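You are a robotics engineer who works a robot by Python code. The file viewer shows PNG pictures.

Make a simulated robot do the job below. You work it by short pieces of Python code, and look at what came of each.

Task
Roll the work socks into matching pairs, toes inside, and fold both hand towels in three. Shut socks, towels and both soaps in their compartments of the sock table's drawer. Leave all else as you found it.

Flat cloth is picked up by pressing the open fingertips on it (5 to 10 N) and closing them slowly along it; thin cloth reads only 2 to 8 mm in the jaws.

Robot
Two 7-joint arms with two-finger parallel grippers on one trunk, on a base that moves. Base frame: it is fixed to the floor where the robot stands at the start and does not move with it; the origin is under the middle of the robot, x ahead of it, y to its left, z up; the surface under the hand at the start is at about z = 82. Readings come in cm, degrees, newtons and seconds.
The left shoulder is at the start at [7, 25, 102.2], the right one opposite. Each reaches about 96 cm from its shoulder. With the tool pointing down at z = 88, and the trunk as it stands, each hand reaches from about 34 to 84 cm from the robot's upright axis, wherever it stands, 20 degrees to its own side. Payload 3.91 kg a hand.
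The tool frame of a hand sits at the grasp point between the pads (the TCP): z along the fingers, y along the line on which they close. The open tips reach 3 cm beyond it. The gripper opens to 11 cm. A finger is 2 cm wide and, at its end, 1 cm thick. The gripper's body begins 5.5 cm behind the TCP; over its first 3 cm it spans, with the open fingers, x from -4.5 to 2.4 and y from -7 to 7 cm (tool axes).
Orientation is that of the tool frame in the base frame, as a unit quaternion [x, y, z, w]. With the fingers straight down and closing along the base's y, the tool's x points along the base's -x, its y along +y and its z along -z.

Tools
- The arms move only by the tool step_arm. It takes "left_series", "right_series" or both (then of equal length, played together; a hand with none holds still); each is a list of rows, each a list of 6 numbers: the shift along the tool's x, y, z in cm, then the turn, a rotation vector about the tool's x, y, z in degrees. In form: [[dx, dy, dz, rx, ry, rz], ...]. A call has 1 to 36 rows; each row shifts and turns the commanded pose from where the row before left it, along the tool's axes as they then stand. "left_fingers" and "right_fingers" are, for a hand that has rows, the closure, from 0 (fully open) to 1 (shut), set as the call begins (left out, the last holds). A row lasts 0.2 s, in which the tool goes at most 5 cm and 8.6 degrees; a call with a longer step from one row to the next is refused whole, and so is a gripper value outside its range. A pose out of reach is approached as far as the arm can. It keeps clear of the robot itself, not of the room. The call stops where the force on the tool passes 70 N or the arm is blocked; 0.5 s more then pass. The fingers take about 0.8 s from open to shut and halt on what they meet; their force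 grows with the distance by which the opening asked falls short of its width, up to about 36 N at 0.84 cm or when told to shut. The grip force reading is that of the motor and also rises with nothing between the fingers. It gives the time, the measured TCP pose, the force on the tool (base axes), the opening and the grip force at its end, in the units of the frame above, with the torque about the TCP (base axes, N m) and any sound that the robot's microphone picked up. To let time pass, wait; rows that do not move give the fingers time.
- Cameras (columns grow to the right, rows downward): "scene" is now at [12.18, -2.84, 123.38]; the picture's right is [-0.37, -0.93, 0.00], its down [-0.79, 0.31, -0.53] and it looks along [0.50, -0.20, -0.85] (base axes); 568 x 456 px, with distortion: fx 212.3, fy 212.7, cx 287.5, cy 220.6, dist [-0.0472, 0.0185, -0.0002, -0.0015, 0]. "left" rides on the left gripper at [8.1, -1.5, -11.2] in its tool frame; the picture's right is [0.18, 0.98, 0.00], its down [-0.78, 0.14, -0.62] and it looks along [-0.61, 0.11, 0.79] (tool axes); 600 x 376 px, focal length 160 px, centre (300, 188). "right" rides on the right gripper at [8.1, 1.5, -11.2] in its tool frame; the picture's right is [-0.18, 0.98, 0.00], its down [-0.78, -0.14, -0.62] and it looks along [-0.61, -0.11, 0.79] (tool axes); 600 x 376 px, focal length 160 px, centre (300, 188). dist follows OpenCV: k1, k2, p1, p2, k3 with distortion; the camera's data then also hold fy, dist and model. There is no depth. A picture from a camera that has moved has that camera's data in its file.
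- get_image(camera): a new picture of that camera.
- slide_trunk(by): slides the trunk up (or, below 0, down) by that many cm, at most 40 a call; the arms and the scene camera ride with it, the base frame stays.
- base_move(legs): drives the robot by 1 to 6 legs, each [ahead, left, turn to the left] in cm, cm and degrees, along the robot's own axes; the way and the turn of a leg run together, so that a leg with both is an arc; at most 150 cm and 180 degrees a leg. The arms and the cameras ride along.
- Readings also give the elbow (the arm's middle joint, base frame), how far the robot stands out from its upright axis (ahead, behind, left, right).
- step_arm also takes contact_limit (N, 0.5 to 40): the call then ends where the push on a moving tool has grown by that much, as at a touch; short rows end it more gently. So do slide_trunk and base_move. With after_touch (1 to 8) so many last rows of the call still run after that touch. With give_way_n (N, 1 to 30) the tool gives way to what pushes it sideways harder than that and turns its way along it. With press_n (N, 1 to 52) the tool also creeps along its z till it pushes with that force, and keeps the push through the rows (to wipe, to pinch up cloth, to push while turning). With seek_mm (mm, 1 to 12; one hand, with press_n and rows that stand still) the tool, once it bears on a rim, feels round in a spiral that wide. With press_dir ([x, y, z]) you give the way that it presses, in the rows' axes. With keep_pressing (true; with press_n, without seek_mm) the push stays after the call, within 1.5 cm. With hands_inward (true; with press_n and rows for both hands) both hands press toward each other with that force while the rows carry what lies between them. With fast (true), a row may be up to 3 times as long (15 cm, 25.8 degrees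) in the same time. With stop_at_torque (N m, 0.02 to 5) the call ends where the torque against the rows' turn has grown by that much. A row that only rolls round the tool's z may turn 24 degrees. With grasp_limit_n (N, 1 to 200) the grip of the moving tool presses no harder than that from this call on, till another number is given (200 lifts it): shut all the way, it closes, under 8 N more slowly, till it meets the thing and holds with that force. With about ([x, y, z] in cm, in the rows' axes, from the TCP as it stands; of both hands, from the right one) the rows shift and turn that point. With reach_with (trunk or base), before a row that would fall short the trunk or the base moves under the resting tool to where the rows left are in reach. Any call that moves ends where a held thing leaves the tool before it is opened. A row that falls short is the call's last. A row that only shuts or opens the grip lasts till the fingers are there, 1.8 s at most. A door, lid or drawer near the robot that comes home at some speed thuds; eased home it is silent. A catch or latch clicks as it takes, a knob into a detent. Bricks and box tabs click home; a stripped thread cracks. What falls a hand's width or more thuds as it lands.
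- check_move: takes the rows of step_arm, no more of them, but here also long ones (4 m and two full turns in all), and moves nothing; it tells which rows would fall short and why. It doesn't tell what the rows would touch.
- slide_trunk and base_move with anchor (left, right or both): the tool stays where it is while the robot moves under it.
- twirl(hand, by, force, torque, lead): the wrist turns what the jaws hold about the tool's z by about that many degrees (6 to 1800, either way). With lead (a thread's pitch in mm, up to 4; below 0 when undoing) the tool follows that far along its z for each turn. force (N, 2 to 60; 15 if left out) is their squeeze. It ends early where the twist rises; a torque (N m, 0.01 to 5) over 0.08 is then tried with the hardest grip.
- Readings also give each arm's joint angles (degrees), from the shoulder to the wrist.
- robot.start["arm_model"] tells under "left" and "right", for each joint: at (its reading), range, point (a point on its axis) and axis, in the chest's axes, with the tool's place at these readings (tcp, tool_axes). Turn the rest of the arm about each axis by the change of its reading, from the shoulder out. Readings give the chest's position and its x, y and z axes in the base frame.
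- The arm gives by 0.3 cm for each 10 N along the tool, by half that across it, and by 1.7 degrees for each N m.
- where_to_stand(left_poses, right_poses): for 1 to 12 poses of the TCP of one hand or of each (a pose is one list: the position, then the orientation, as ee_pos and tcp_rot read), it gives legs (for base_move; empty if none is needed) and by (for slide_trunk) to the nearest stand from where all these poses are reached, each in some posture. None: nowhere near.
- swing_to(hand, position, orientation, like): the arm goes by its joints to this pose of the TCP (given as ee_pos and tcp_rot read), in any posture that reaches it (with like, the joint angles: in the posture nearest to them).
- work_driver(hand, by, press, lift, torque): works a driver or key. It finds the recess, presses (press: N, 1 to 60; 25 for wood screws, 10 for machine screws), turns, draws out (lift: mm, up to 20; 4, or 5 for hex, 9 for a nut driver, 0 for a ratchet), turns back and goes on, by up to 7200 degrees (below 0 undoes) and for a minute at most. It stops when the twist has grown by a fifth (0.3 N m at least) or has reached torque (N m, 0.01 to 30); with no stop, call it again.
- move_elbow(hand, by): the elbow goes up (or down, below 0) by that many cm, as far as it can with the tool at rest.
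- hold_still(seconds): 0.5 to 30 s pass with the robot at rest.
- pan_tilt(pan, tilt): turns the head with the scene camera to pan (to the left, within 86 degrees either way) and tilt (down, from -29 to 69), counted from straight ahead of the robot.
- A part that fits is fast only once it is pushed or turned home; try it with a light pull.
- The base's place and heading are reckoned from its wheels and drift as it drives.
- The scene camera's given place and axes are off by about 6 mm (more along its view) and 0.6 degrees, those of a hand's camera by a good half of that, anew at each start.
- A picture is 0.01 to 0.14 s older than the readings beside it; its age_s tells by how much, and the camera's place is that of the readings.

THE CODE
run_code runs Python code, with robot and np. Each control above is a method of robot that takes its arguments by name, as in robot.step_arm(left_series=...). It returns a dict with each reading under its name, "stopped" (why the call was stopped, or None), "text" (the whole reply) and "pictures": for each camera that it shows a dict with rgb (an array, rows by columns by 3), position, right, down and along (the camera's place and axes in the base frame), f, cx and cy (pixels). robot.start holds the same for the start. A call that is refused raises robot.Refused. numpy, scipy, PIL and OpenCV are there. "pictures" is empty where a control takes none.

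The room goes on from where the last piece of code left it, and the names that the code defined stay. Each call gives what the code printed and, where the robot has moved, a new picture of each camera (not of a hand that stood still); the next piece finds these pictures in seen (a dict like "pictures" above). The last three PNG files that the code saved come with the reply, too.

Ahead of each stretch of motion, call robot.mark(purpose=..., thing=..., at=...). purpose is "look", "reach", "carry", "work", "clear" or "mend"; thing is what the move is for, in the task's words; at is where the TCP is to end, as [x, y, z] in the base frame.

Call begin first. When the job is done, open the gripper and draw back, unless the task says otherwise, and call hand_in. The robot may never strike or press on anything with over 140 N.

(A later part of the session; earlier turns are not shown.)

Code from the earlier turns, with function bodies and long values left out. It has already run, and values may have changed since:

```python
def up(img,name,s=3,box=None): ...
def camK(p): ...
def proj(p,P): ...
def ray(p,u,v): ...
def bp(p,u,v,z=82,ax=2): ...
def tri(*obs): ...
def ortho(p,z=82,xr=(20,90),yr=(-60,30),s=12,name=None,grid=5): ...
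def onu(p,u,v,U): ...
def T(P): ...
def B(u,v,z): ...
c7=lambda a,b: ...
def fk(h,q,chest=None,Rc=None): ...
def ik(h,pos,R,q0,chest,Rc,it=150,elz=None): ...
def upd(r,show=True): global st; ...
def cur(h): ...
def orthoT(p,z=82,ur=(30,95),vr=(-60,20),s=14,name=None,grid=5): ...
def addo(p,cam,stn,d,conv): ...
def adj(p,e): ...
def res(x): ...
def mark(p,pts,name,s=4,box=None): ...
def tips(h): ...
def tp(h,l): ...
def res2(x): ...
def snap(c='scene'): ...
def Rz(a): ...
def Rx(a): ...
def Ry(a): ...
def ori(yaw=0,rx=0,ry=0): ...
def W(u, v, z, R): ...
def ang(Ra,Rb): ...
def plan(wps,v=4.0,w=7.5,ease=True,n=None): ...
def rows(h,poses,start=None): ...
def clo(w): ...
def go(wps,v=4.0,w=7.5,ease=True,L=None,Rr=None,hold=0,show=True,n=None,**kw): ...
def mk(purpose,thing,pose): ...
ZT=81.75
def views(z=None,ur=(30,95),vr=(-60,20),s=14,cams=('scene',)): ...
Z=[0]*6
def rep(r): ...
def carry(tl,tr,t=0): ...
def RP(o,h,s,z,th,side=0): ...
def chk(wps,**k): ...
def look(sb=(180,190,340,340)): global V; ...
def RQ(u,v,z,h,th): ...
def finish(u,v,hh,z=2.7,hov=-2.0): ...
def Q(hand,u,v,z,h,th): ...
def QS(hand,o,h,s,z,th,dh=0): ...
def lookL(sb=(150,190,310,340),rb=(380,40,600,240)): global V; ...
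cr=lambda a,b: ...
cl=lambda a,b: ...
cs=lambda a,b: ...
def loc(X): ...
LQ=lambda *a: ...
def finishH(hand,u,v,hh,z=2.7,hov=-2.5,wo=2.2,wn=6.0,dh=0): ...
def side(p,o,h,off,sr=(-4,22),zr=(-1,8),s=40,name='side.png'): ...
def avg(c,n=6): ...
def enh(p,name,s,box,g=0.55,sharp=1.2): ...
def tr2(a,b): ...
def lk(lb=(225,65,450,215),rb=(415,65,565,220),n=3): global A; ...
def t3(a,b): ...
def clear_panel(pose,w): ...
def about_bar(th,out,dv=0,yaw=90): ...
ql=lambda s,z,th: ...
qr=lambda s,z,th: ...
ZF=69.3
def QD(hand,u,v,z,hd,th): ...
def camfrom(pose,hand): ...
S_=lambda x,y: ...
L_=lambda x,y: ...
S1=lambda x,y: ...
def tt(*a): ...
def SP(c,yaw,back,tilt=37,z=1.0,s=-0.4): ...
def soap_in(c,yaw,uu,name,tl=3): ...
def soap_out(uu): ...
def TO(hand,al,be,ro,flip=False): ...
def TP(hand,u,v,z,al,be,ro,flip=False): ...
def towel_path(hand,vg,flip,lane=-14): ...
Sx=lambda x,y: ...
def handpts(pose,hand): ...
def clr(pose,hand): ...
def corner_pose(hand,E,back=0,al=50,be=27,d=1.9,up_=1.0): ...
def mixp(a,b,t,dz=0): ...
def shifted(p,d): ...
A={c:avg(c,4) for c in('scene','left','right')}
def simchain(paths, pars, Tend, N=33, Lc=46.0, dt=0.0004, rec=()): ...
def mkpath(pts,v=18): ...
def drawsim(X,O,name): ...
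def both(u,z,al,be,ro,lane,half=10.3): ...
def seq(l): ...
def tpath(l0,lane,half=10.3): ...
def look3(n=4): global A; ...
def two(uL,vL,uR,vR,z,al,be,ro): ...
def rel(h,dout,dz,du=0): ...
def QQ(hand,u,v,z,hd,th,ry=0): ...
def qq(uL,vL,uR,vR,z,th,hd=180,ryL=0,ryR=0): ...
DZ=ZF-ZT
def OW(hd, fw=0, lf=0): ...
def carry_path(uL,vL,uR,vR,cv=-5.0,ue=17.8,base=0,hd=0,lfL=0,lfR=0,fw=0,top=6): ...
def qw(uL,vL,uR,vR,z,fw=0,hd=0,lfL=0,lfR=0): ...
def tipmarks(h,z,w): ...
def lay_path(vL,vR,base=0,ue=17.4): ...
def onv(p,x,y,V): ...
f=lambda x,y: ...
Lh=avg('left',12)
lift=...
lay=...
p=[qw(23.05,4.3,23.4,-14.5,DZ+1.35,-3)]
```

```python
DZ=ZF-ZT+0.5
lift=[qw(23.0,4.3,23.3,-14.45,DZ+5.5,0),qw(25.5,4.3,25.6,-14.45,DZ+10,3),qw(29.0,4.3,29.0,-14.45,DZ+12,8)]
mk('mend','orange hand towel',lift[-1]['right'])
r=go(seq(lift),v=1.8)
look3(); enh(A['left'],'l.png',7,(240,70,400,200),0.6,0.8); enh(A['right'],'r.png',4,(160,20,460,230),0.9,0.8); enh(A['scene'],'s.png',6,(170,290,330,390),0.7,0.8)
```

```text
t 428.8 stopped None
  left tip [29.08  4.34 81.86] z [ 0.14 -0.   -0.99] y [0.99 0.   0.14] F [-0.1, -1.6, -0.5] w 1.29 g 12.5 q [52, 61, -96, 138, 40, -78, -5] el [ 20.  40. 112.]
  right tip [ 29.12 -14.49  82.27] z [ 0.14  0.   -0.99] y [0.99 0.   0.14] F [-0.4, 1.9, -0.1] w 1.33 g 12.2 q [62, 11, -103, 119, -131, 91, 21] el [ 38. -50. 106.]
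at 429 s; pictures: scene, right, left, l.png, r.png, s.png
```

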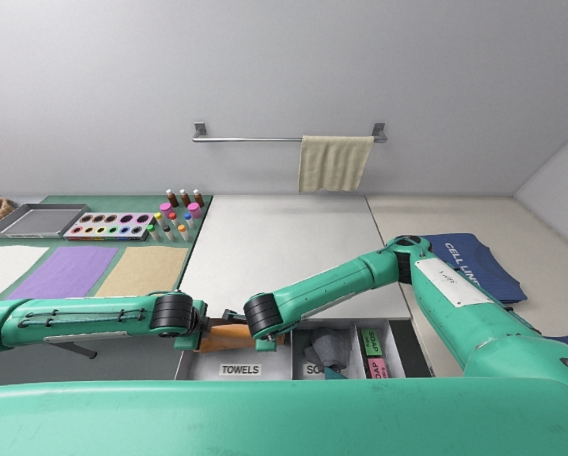

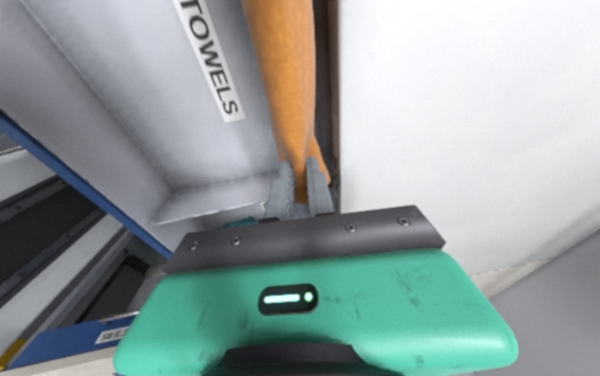

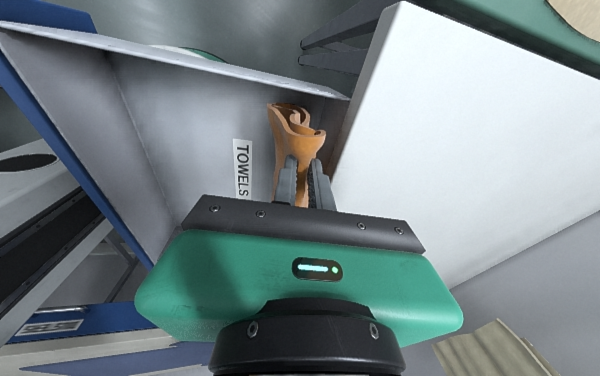

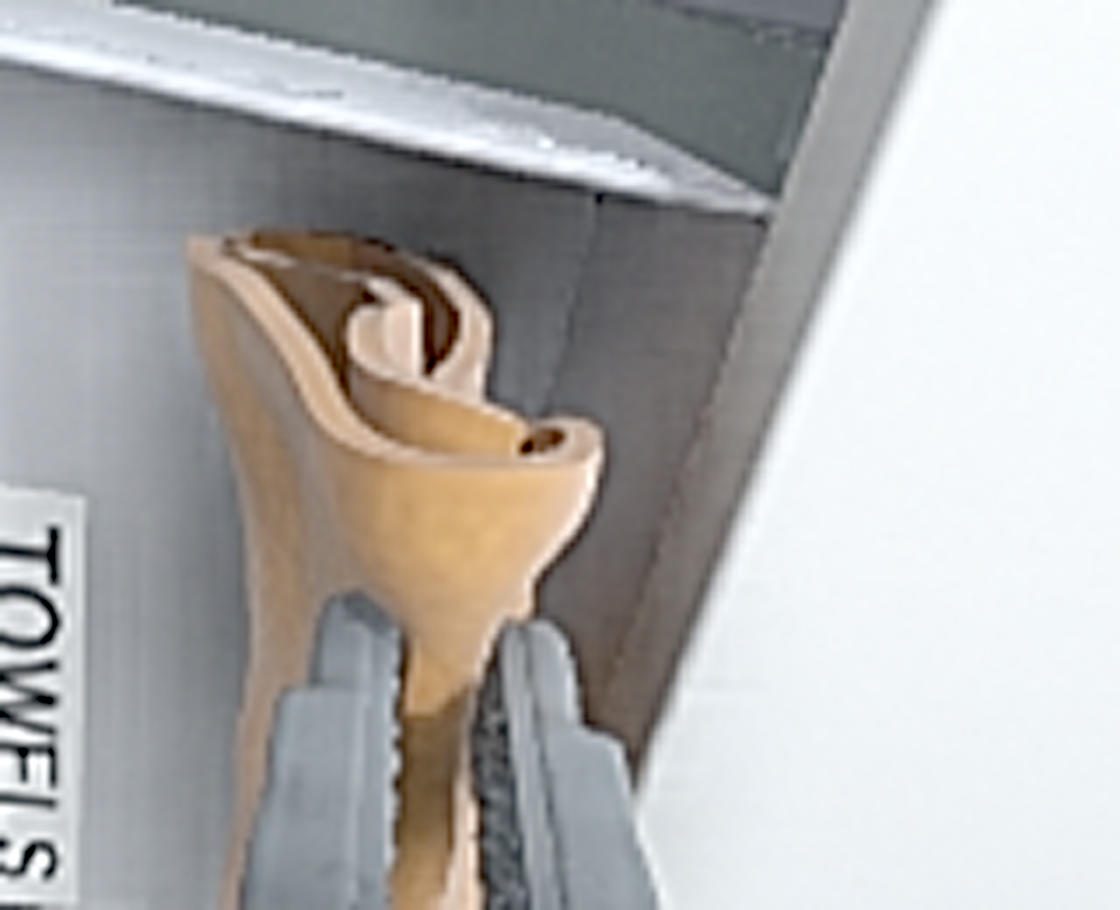

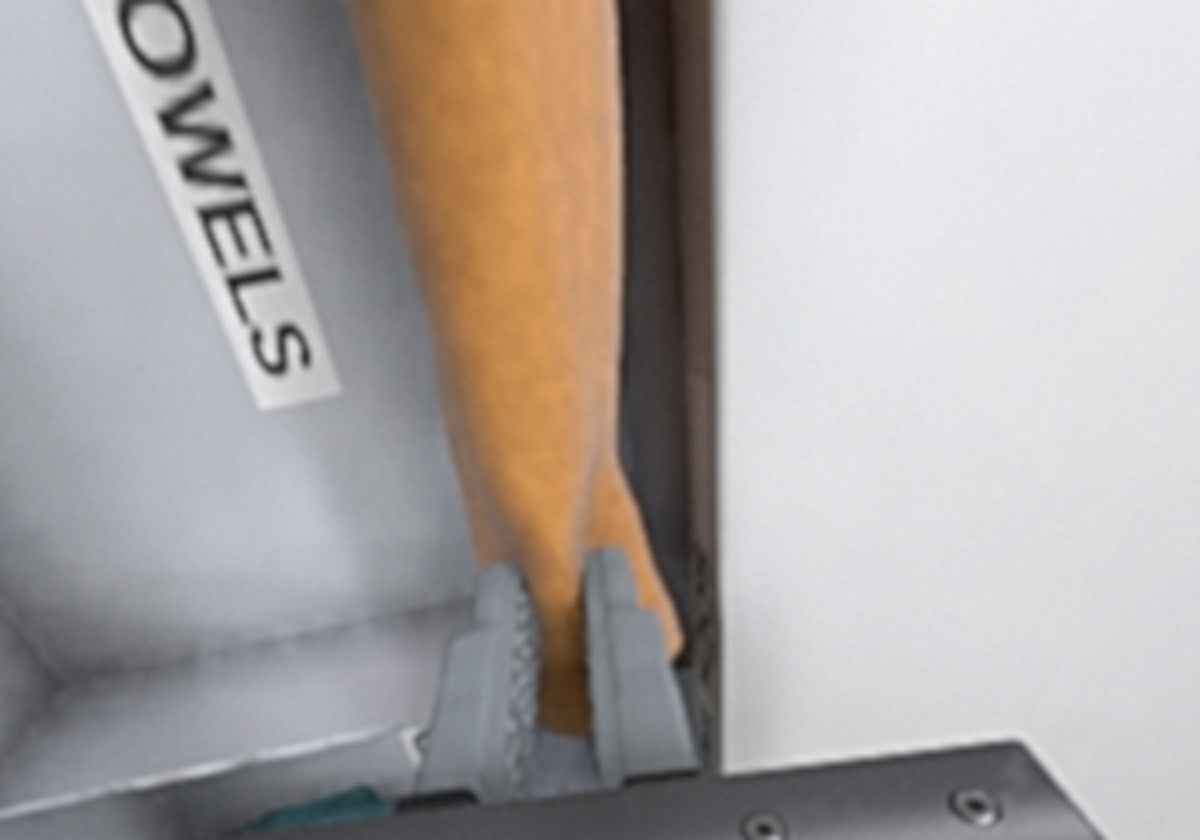

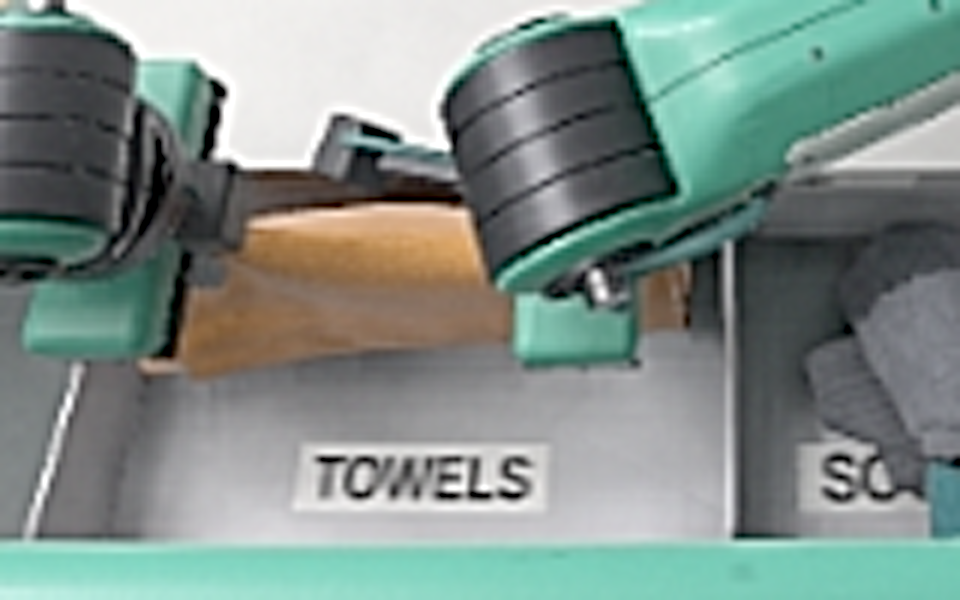

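```python
lay=[qw(28.3,4.3,28.3,-14.45,DZ+10,14),qw(25.6,4.3,25.6,-14.45,DZ+7.6,24)]
lay2=[qw(22.8,4.3,22.8,-14.45,DZ+4.8,28),qw(20.6,4.3,20.6,-14.45,DZ+2.6,30),qw(15.5,4.3,15.5,-14.45,DZ+3.0,5)]
c=chk(seq(lay+lay2),v=2)
mk('mend','orange hand towel',lay[-1]['right'])
r=go(seq(lay),v=1.5)
look3(); enh(A['left'],'l.png',7,(240,60,400,190),0.6,0.8); enh(A['right'],'r.png',4,(160,0,460,230),0.9,0.8); enh(A['scene'],'s.png',6,(170,290,330,390),0.7,0.8)
```

```text
12 rows: every row is in reach
t 431.1 stopped None
  left tip [25.57  4.31 77.59] z [ 0.41 -0.   -0.91] y [0.91 0.   0.41] F [-0.3, -1.4, -0.9] w 1.23 g 13.5 q [40, 60, -105, 140, 2, -78, 7] el [ 16.  40. 108.]
  right tip [ 25.56 -14.49  78.12] z [ 0.4   0.   -0.92] y [0.92 0.   0.4 ] F [-0.5, 2.2, 0.1] w 1.29 g 12.9 q [60, 4, -118, 120, -150, 97, 37] el [ 37. -45. 104.]
at 431 s; pictures: scene, right, left, l.png, r.png, s.png
```

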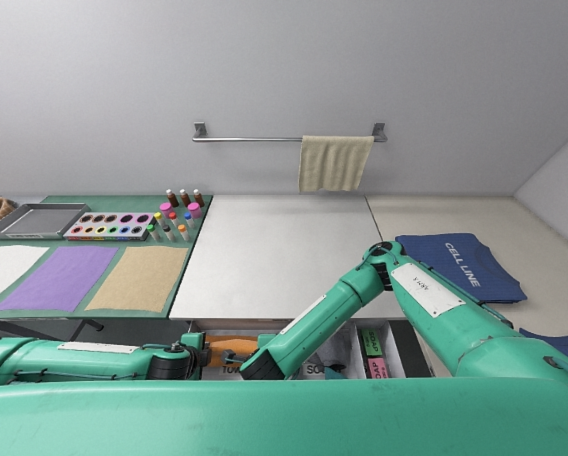

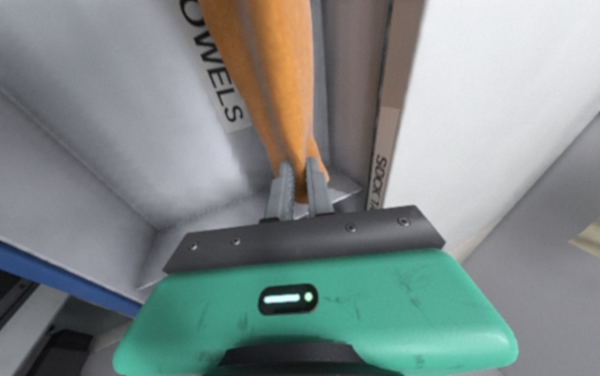

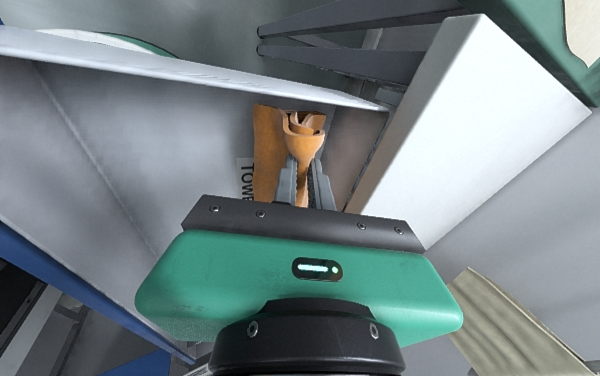

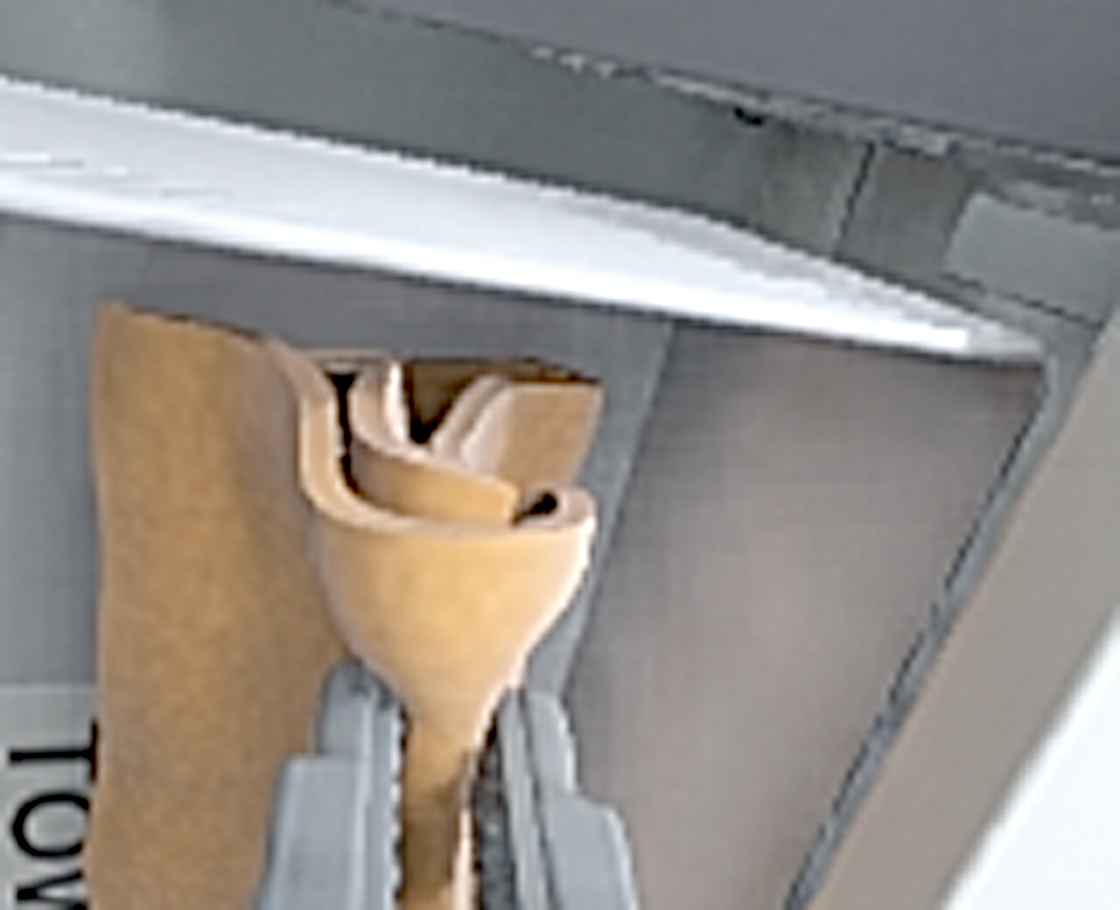

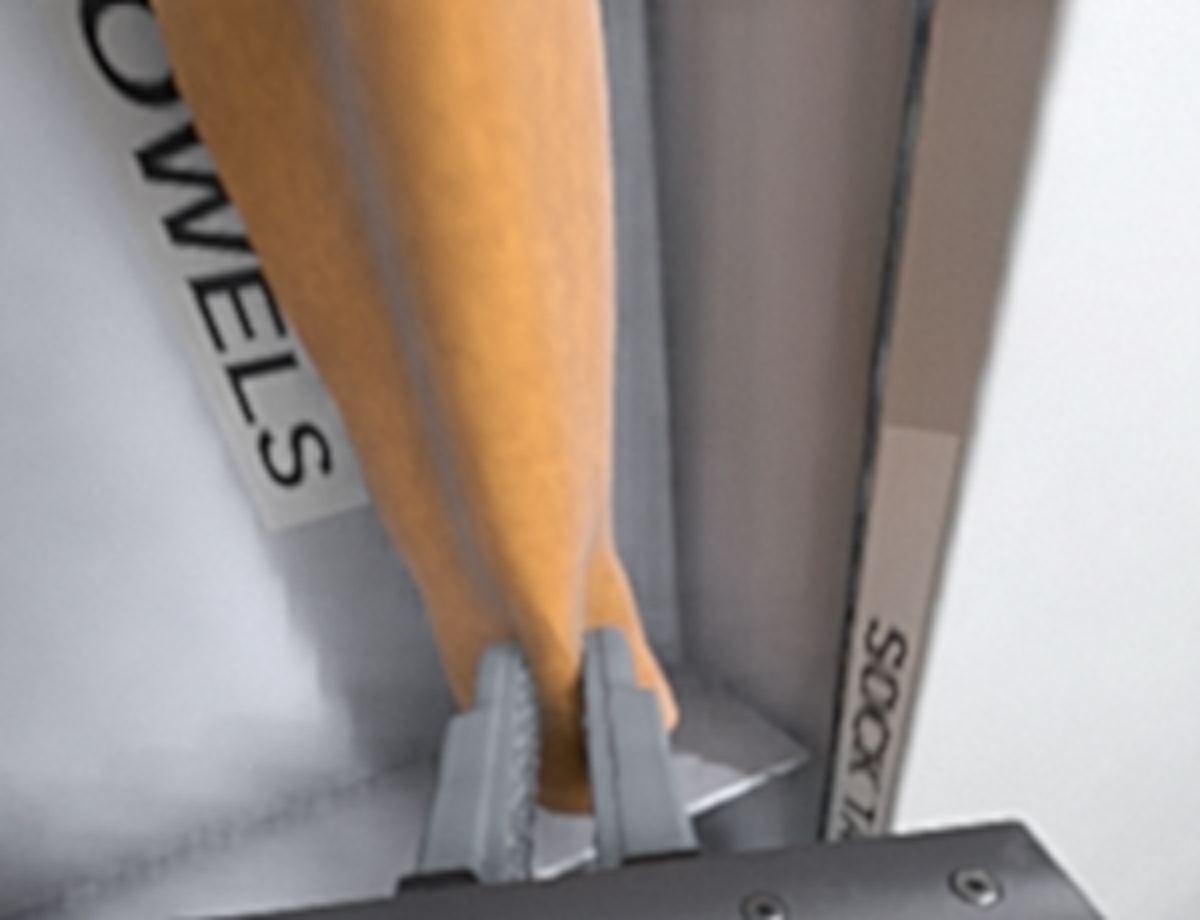

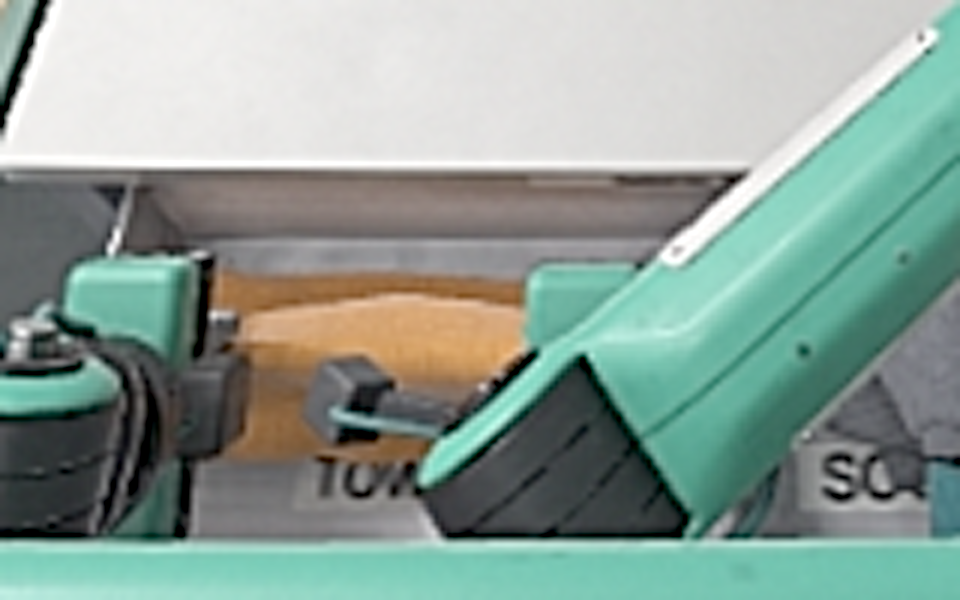

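```python
f=lambda x,y:(240+x/7-.5,60+y/7-.5)
for nm,q in(('Bcorner',f(103,303)),('bend',f(270,342)),('top',f(340,510)),('farfold',f(595,510)),('farend',f(602,380))):
    print(nm,[T(bp(A['left'],*q,z)).round(1).tolist() for z in(70,72,74,76,78)])
# B edge as a line: intersect the planes seen by scene and hand cameras
for q in((170+260/6,290+458/6),(170+400/6,290+460/6)): print('scene',[T(bp(A['scene'],*q,z)).round(1).tolist() for z in(70,72,74,76)])
for q in((160+155/4,3/4),(160+250/4,240/4),(160+340/4,410/4),(160+425/4,595/4)): print('right',[T(bp(A['right'],*q,z)).round(1).tolist() for z in(70.7,72.7,74.7,76.7)])
for q in(f(95,700),f(90,900)): print('left',[T(bp(A['left'],*q,z)).round(1).tolist() for z in(70.3,72.3,74.3,76.3)])
```

```text
Bcorner [[22.4, 7.9, 70.0], [22.0, 8.4, 72.0], [21.6, 8.8, 74.0], [21.2, 9.2, 76.0], [20.8, 9.7, 78.0]]
bend [[25.3, 7.6, 70.0], [24.6, 8.1, 72.0], [23.9, 8.5, 74.0], [23.2, 9.0, 76.0], [22.5, 9.5, 78.0]]
top [[27.0, 4.7, 70.0], [26.1, 5.5, 72.0], [25.2, 6.2, 74.0], [24.4, 7.0, 76.0], [23.5, 7.7, 78.0]]
farfold [[32.9, 4.9, 70.0], [31.4, 5.6, 72.0], [30.0, 6.4, 74.0], [28.5, 7.1, 76.0], [27.0, 7.8, 78.0]]
farend [[32.2, 7.5, 70.0], [30.8, 8.0, 72.0], [29.4, 8.4, 74.0], [28.0, 8.9, 76.0], [26.6, 9.4, 78.0]]
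scene [[22.5, 3.4, 70.0], [22.2, 2.8, 72.0], [21.8, 2.2, 74.0], [21.5, 1.6, 76.0]]
scene [[22.4, -4.0, 70.0], [22.0, -4.4, 72.0], [21.7, -4.8, 74.0], [21.4, -5.2, 76.0]]
right [[22.4, -1.2, 70.7], [22.3, -1.7, 72.7], [22.2, -2.3, 74.7], [22.1, -2.8, 76.7]]
right [[22.6, -5.0, 70.7], [22.4, -5.1, 72.7], [22.3, -5.3, 74.7], [22.2, -5.5, 76.7]]
right [[23.2, -8.7, 70.7], [23.1, -8.5, 72.7], [22.9, -8.3, 74.7], [22.7, -8.1, 76.7]]
right [[23.9, -14.4, 70.7], [23.6, -13.6, 72.7], [23.4, -12.8, 74.7], [23.1, -12.1, 76.7]]
left [[22.3, 0.9, 70.3], [21.9, 2.1, 72.3], [21.5, 3.2, 74.3], [21.1, 4.4, 76.3]]
left [[22.2, -4.1, 70.3], [21.8, -2.4, 72.3], [21.4, -0.7, 74.3], [21.0, 0.9, 76.3]]
at 431 s; pictures: none, as the robot has not moved
```

```python
up=[qw(26.0,4.3,26.0,-14.45,DZ+10.6,33)]
lay2=[qw(23.5,4.3,23.5,-14.45,DZ+9.3,33),qw(21.3,4.3,21.3,-14.45,DZ+6.8,30),qw(18.8,4.3,18.8,-14.45,DZ+2.8,20),qw(13.8,4.3,13.8,-14.45,DZ+3.2,0)]
c=chk(seq(up+lay2),v=2)
```

```text
11 rows: every row is in reach
at 431 s; pictures: scene
```

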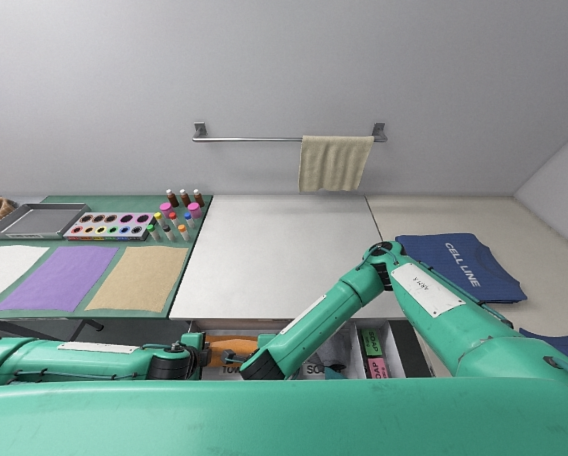

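```python
mk('mend','orange hand towel',up[-1]['right'])
r=go(seq(up),v=1.2)
look3(); enh(A['left'],'l.png',7,(220,60,380,190),0.6,0.8); enh(A['right'],'r.png',4,(160,0,460,230),0.9,0.8); enh(A['scene'],'s.png',6,(170,290,330,390),0.7,0.8)
```

```text
t 432.2 stopped None
  left tip [26.04  4.31 80.67] z [ 0.55 -0.   -0.84] y [ 0.84 -0.    0.55] F [-0.2, -1.0, -1.0] w 1.23 g 13.1 q [37, 61, -106, 143, -10, -83, 9] el [ 15.  40. 108.]
  right tip [ 25.98 -14.45  81.2 ] z [ 0.55 -0.   -0.84] y [ 0.84 -0.    0.55] F [-0.8, 1.5, 0.0] w 1.29 g 13.1 q [66, -3, -123, 123, -151, 104, 46] el [ 39. -41. 108.]
at 432 s; pictures: scene, right, left, l.png, r.png, s.png
```

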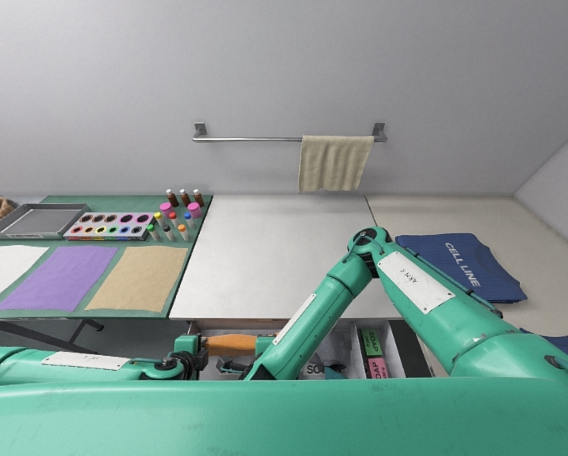

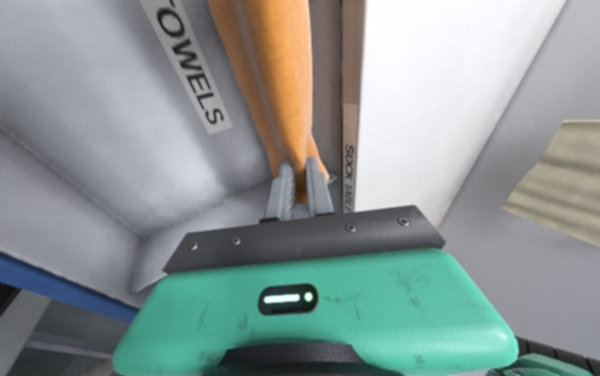

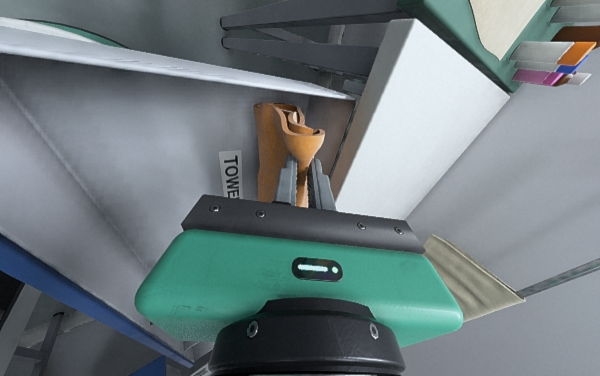

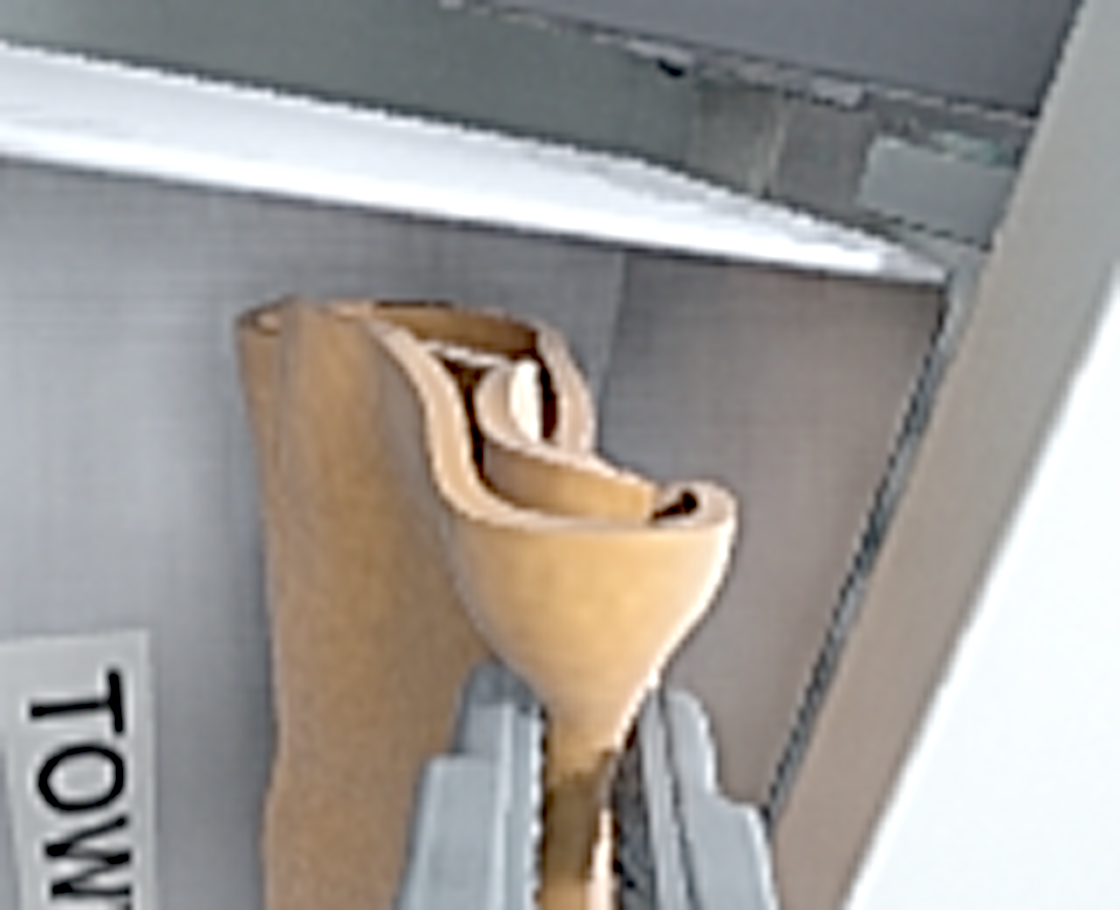

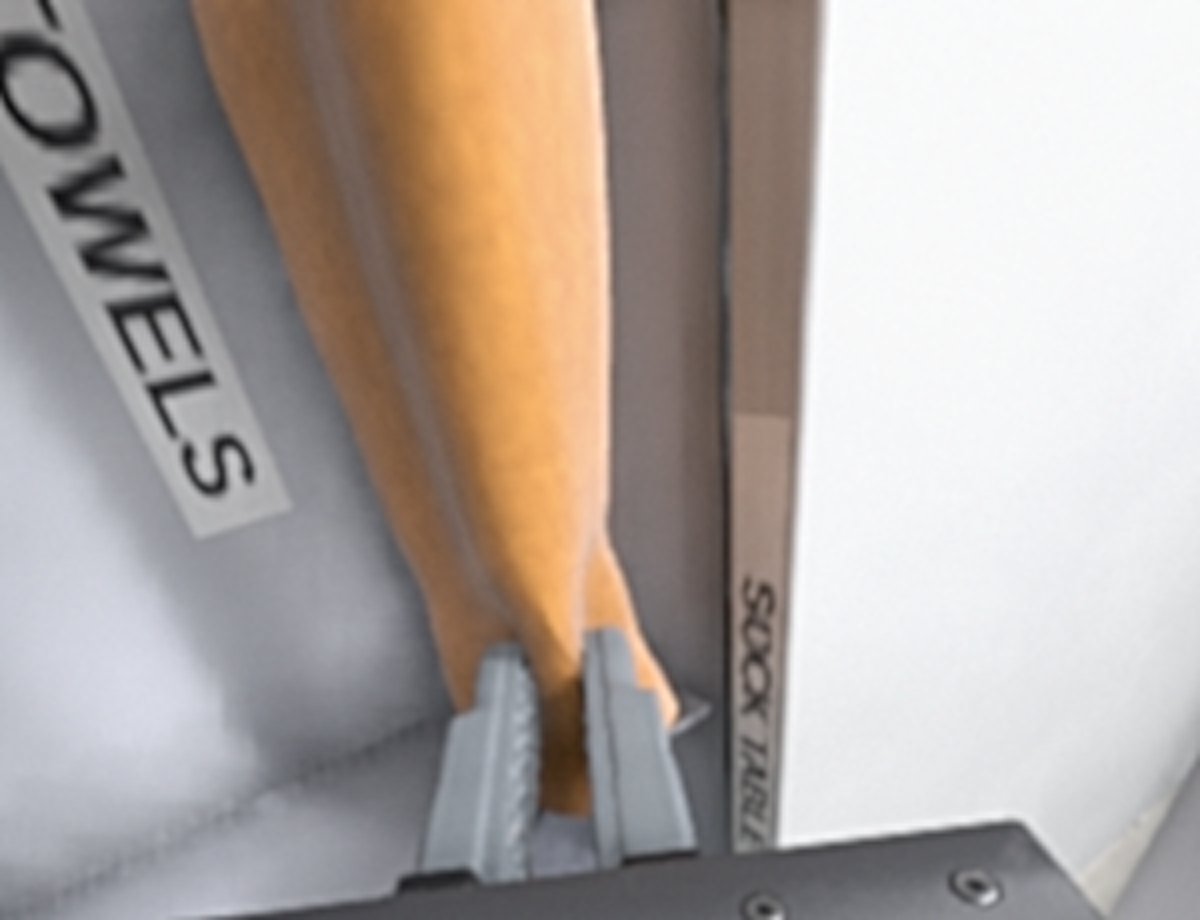

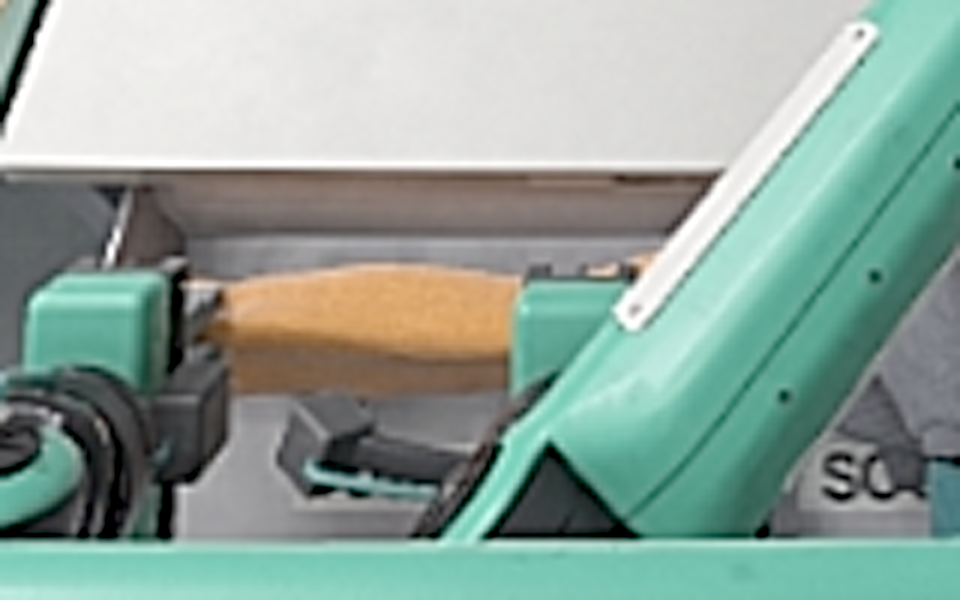

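```python
f=lambda x,y:(220+x/7-.5,60+y/7-.5)
print(T(A['left']['position']))
for nm,q in(('Bcorner',f(292,298)),('loopend',f(238,322)),('Bmid',f(370,325)),('B2',f(430,400)),('top',f(480,515)),('mid bulge',f(545,330))):
    print(nm,[T(bp(A['left'],*q,z)).round(1).tolist() for z in(70,72,74,76,78,80)])
for q in((170+260/6,290+393/6),(170+450/6,290+393/6)): print('scene',[T(bp(A['scene'],*q,z)).round(1).tolist() for z in(70,72,74,76)])
for q in((160+190/4,3/4),(160+290/4,280/4),(160+410/4,570/4)): print('right',[T(bp(A['right'],*q,z)).round(1).tolist() for z in(70.7,72.7,74.7,76.7)])
for q in(f(275,700),f(265,900)): print('left',[T(bp(A['left'],*q,z)).round(1).tolist() for z in(70.3,72.3,74.3,76.3)])
```

```text
[16.89925783 12.25081134 91.74090385]
Bcorner [[26.1, 7.5, 70.0], [25.2, 7.9, 72.0], [24.4, 8.4, 74.0], [23.5, 8.8, 76.0], [22.7, 9.2, 78.0], [21.8, 9.7, 80.0]]
loopend [[25.0, 7.0, 70.0], [24.3, 7.5, 72.0], [23.5, 8.0, 74.0], [22.8, 8.5, 76.0], [22.0, 9.0, 78.0], [21.3, 9.4, 80.0]]
Bmid [[27.7, 7.1, 70.0], [26.7, 7.6, 72.0], [25.7, 8.1, 74.0], [24.7, 8.5, 76.0], [23.7, 9.0, 78.0], [22.7, 9.5, 80.0]]
B2 [[29.2, 5.7, 70.0], [28.0, 6.3, 72.0], [26.9, 6.9, 74.0], [25.8, 7.5, 76.0], [24.6, 8.1, 78.0], [23.5, 8.7, 80.0]]
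top [[30.8, 3.2, 70.0], [29.5, 4.0, 72.0], [28.2, 4.9, 74.0], [26.9, 5.7, 76.0], [25.7, 6.5, 78.0], [24.4, 7.4, 80.0]]
mid bulge [[31.8, 7.2, 70.0], [30.4, 7.7, 72.0], [29.0, 8.1, 74.0], [27.7, 8.6, 76.0], [26.3, 9.1, 78.0], [24.9, 9.5, 80.0]]
scene [[25.5, 4.0, 70.0], [25.1, 3.4, 72.0], [24.6, 2.8, 74.0], [24.2, 2.2, 76.0]]
scene [[25.4, -6.2, 70.0], [25.0, -6.6, 72.0], [24.6, -6.9, 74.0], [24.2, -7.2, 76.0]]
right [[25.5, -0.4, 70.7], [25.0, -1.0, 72.7], [24.5, -1.5, 74.7], [24.0, -2.1, 76.7]]
right [[25.5, -5.6, 70.7], [25.0, -5.7, 72.7], [24.5, -5.8, 74.7], [24.0, -5.9, 76.7]]
right [[26.1, -14.3, 70.7], [25.5, -13.7, 72.7], [25.0, -13.0, 74.7], [24.4, -12.3, 76.7]]
left [[25.8, -0.7, 70.3], [25.0, 0.5, 72.3], [24.1, 1.7, 74.3], [23.3, 2.9, 76.3]]
left [[25.7, -6.6, 70.3], [24.8, -4.8, 72.3], [24.0, -3.1, 74.3], [23.2, -1.3, 76.3]]
at 432 s; pictures: none, as the robot has not moved
```

```python
vv=(4.3,-14.45)
def qd(u,h,fw,base=0): return qw(u,vv[0],u,vv[1],DZ+h+base,fw)
pa=[qd(25.3,11.8,14),qd(21,12.2,-9),qd(15.8,11.6,-26)]
pb=[qd(16.2,10.0,-24),qd(18.6,7.8,-12),qd(22,4.8,8),qd(24.6,2.2,25)]
c=chk(seq(pa+pb),v=2)
```

```text
18 rows: left hand would fall short: row 2, 3 (row 2: joint 4 at its end (1 is at the shoulder); short by 0.5 cm and 4.0 degrees; another posture of the arm reaches the last pose; with reach_with the robot looks for a place from which the rows are in reach)
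at 432 s; pictures: scene
```

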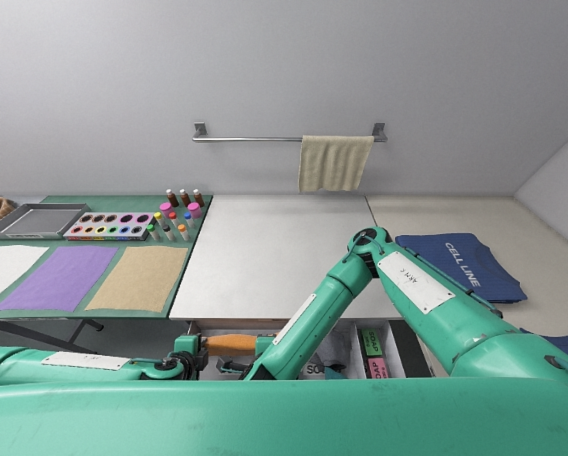

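```python
pa=[qd(26.6,11.3,14),qd(22,12.2,-10),qd(15.8,11.6,-26)]
c=chk(seq(pa+pb),v=2)
if 'every row' in c['text']:
    mk('mend','orange hand towel',pa[-1]['right'])
    r=go(seq(pa),v=2.0)
    look3(); enh(A['left'],'l.png',7,(250,70,410,200),0.6,0.8); enh(A['right'],'r.png',4,(160,0,460,230),0.9,0.8); enh(A['scene'],'s.png',6,(170,290,330,390),0.7,0.8)
```

```text
18 rows: every row is in reach
t 435.0 stopped None
  left tip [15.81  4.25 81.69] z [-0.44  0.   -0.9 ] y [ 0.9  -0.   -0.44] F [-0.1, -1.0, 0.4] w 1.03 g 12.9 q [51, 60, -98, 137, 70, -81, -11] el [ 20.  39. 111.]
  right tip [ 15.81 -14.47  82.07] z [-0.43 -0.   -0.9 ] y [ 0.9  -0.   -0.43] F [-0.1, 1.5, -0.1] w 1.14 g 12.9 q [62, 10, -107, 117, -100, 76, 19] el [ 38. -49. 106.]
at 435 s; pictures: scene, right, left, l.png, r.png, s.png
```

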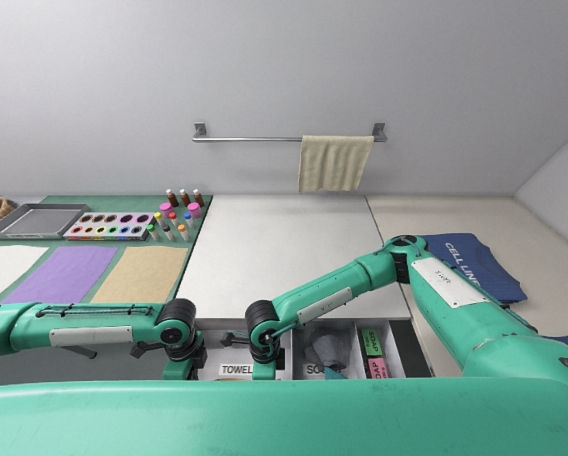

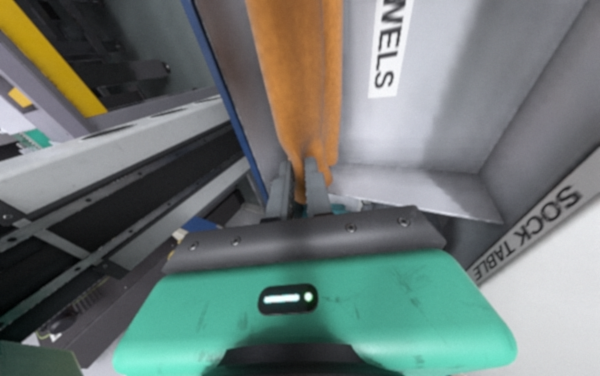

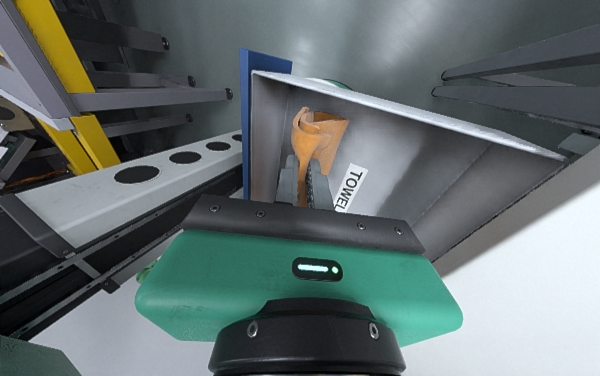

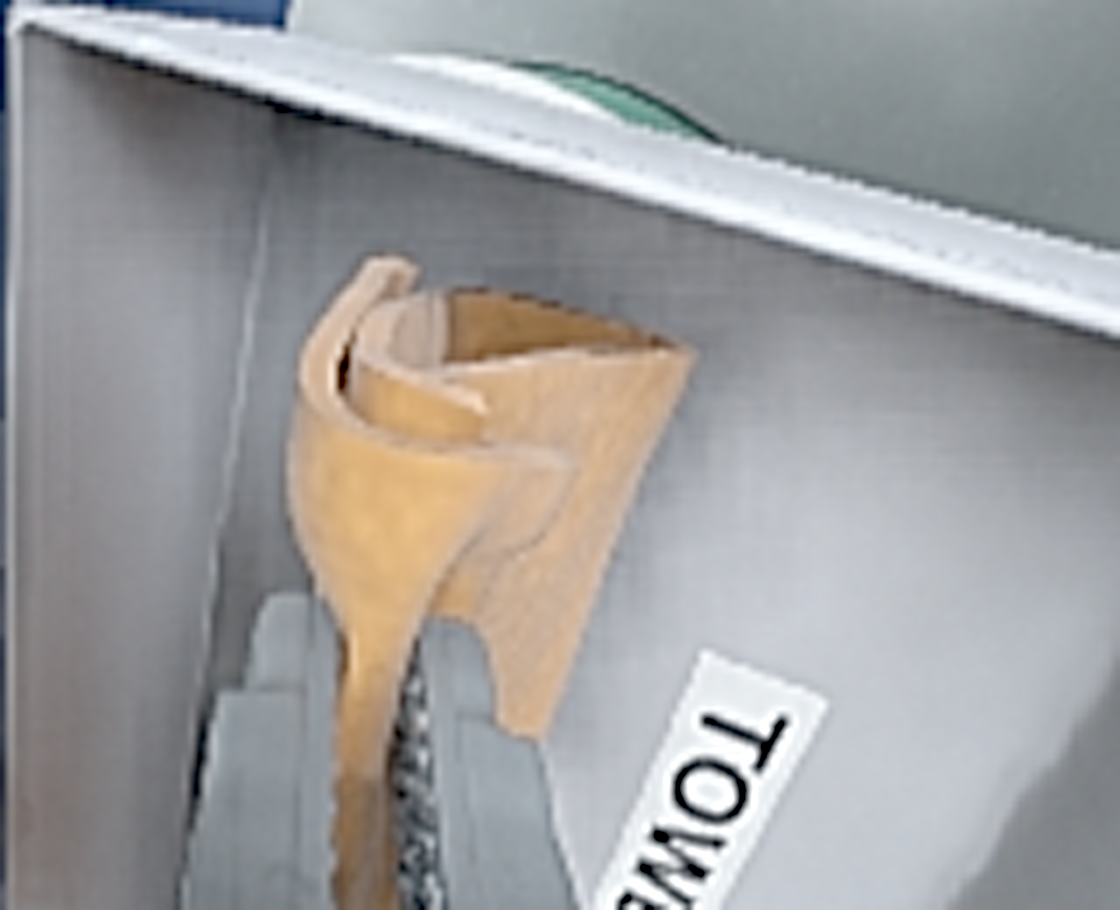

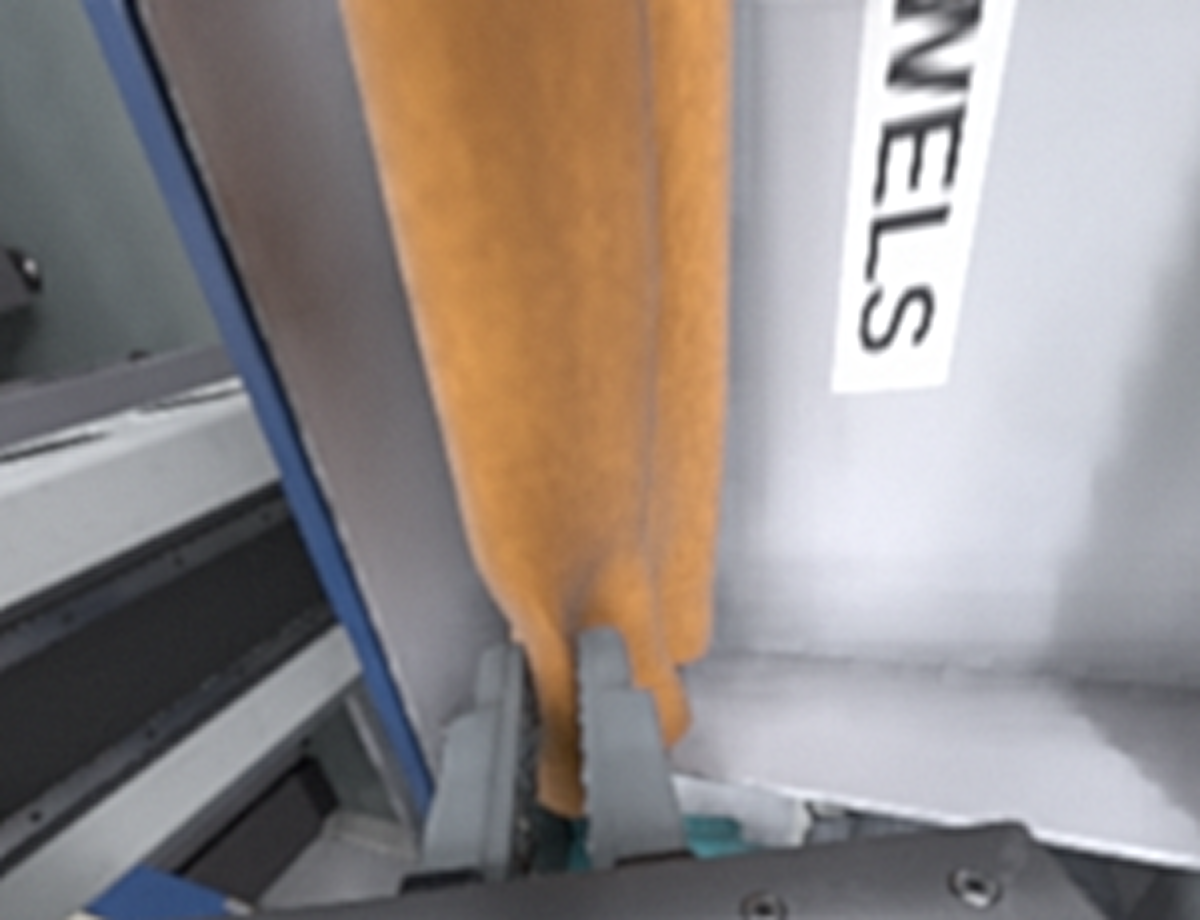

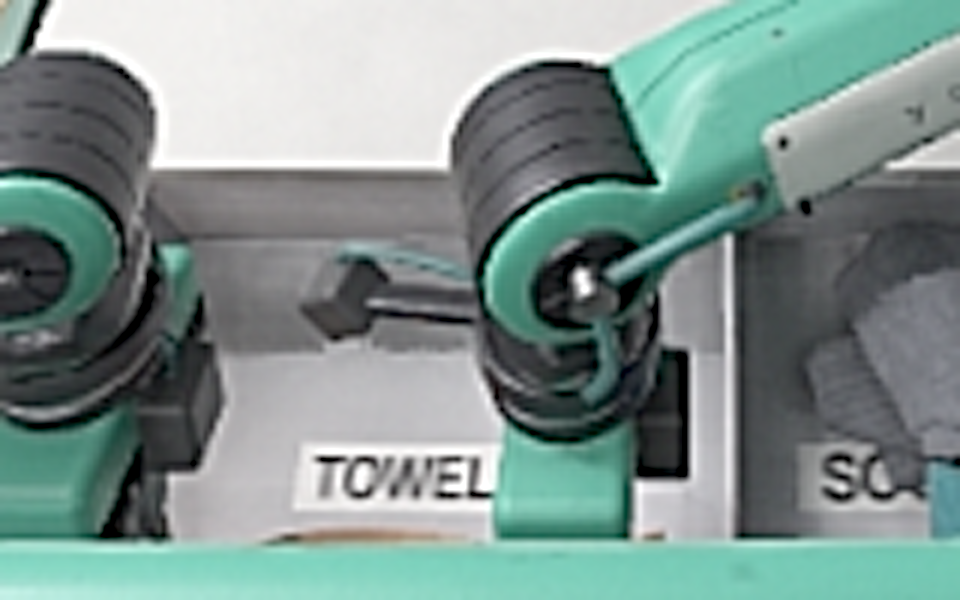

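```python
f=lambda x,y:(250+x/7-.5,70+y/7-.5)
print(T(A['left']['position']))
for nm,q in(('Bcorner',f(410,272)),('loopend',f(695,355)),('loop2',f(545,735)),('top',f(400,440)),('stub',f(570,462)),('Acorner',f(487,405))):
    print(nm,[T(bp(A['left'],*q,z)).round(1).tolist() for z in(70,72,74,76,78,80,82)])
for q in((160+733/4,3/4),(160+727/4,400/4),(160+708/4,655/4)): print('right',[T(bp(A['right'],*q,z)).round(1).tolist() for z in(70.7,72.7,74.7,76.7)])
Lh=avg('left',10); enh(Lh,'l.png',12,(280,95,370,175),0.8,1.2)
```

```text
[20.68202551 12.18481701 95.19821668]
Bcorner [[11.0, 7.1, 70.0], [11.8, 7.5, 72.0], [12.5, 7.9, 74.0], [13.3, 8.3, 76.0], [14.1, 8.7, 78.0], [14.8, 9.1, 80.0], [15.6, 9.5, 82.0]]
loopend [[17.5, 7.2, 70.0], [17.7, 7.6, 72.0], [18.0, 8.0, 74.0], [18.3, 8.4, 76.0], [18.5, 8.8, 78.0], [18.8, 9.2, 80.0], [19.0, 9.6, 82.0]]
loop2 [[17.1, -2.4, 70.0], [17.4, -1.3, 72.0], [17.7, -0.1, 74.0], [18.0, 1.1, 76.0], [18.3, 2.2, 78.0], [18.5, 3.4, 80.0], [18.8, 4.5, 82.0]]
top [[11.6, 3.5, 70.0], [12.3, 4.2, 72.0], [13.0, 4.9, 74.0], [13.7, 5.6, 76.0], [14.5, 6.3, 78.0], [15.2, 7.0, 80.0], [15.9, 7.7, 82.0]]
stub [[15.7, 4.3, 70.0], [16.1, 5.0, 72.0], [16.5, 5.6, 74.0], [16.9, 6.2, 76.0], [17.2, 6.8, 78.0], [17.6, 7.4, 80.0], [18.0, 8.1, 82.0]]
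Acorner [[13.4, 4.9, 70.0], [14.0, 5.5, 72.0], [14.6, 6.1, 74.0], [15.2, 6.7, 76.0], [15.7, 7.2, 78.0], [16.3, 7.8, 80.0], [16.9, 8.4, 82.0]]
right [[17.3, -2.6, 70.7], [17.8, -2.9, 72.7], [18.2, -3.3, 74.7], [18.7, -3.6, 76.7]]
right [[17.0, -11.1, 70.7], [17.5, -10.7, 72.7], [18.0, -10.3, 74.7], [18.5, -9.9, 76.7]]
right [[16.0, -20.7, 70.7], [16.6, -19.4, 72.7], [17.2, -18.2, 74.7], [17.8, -17.0, 76.7]]
at 435 s; pictures: l.png
```

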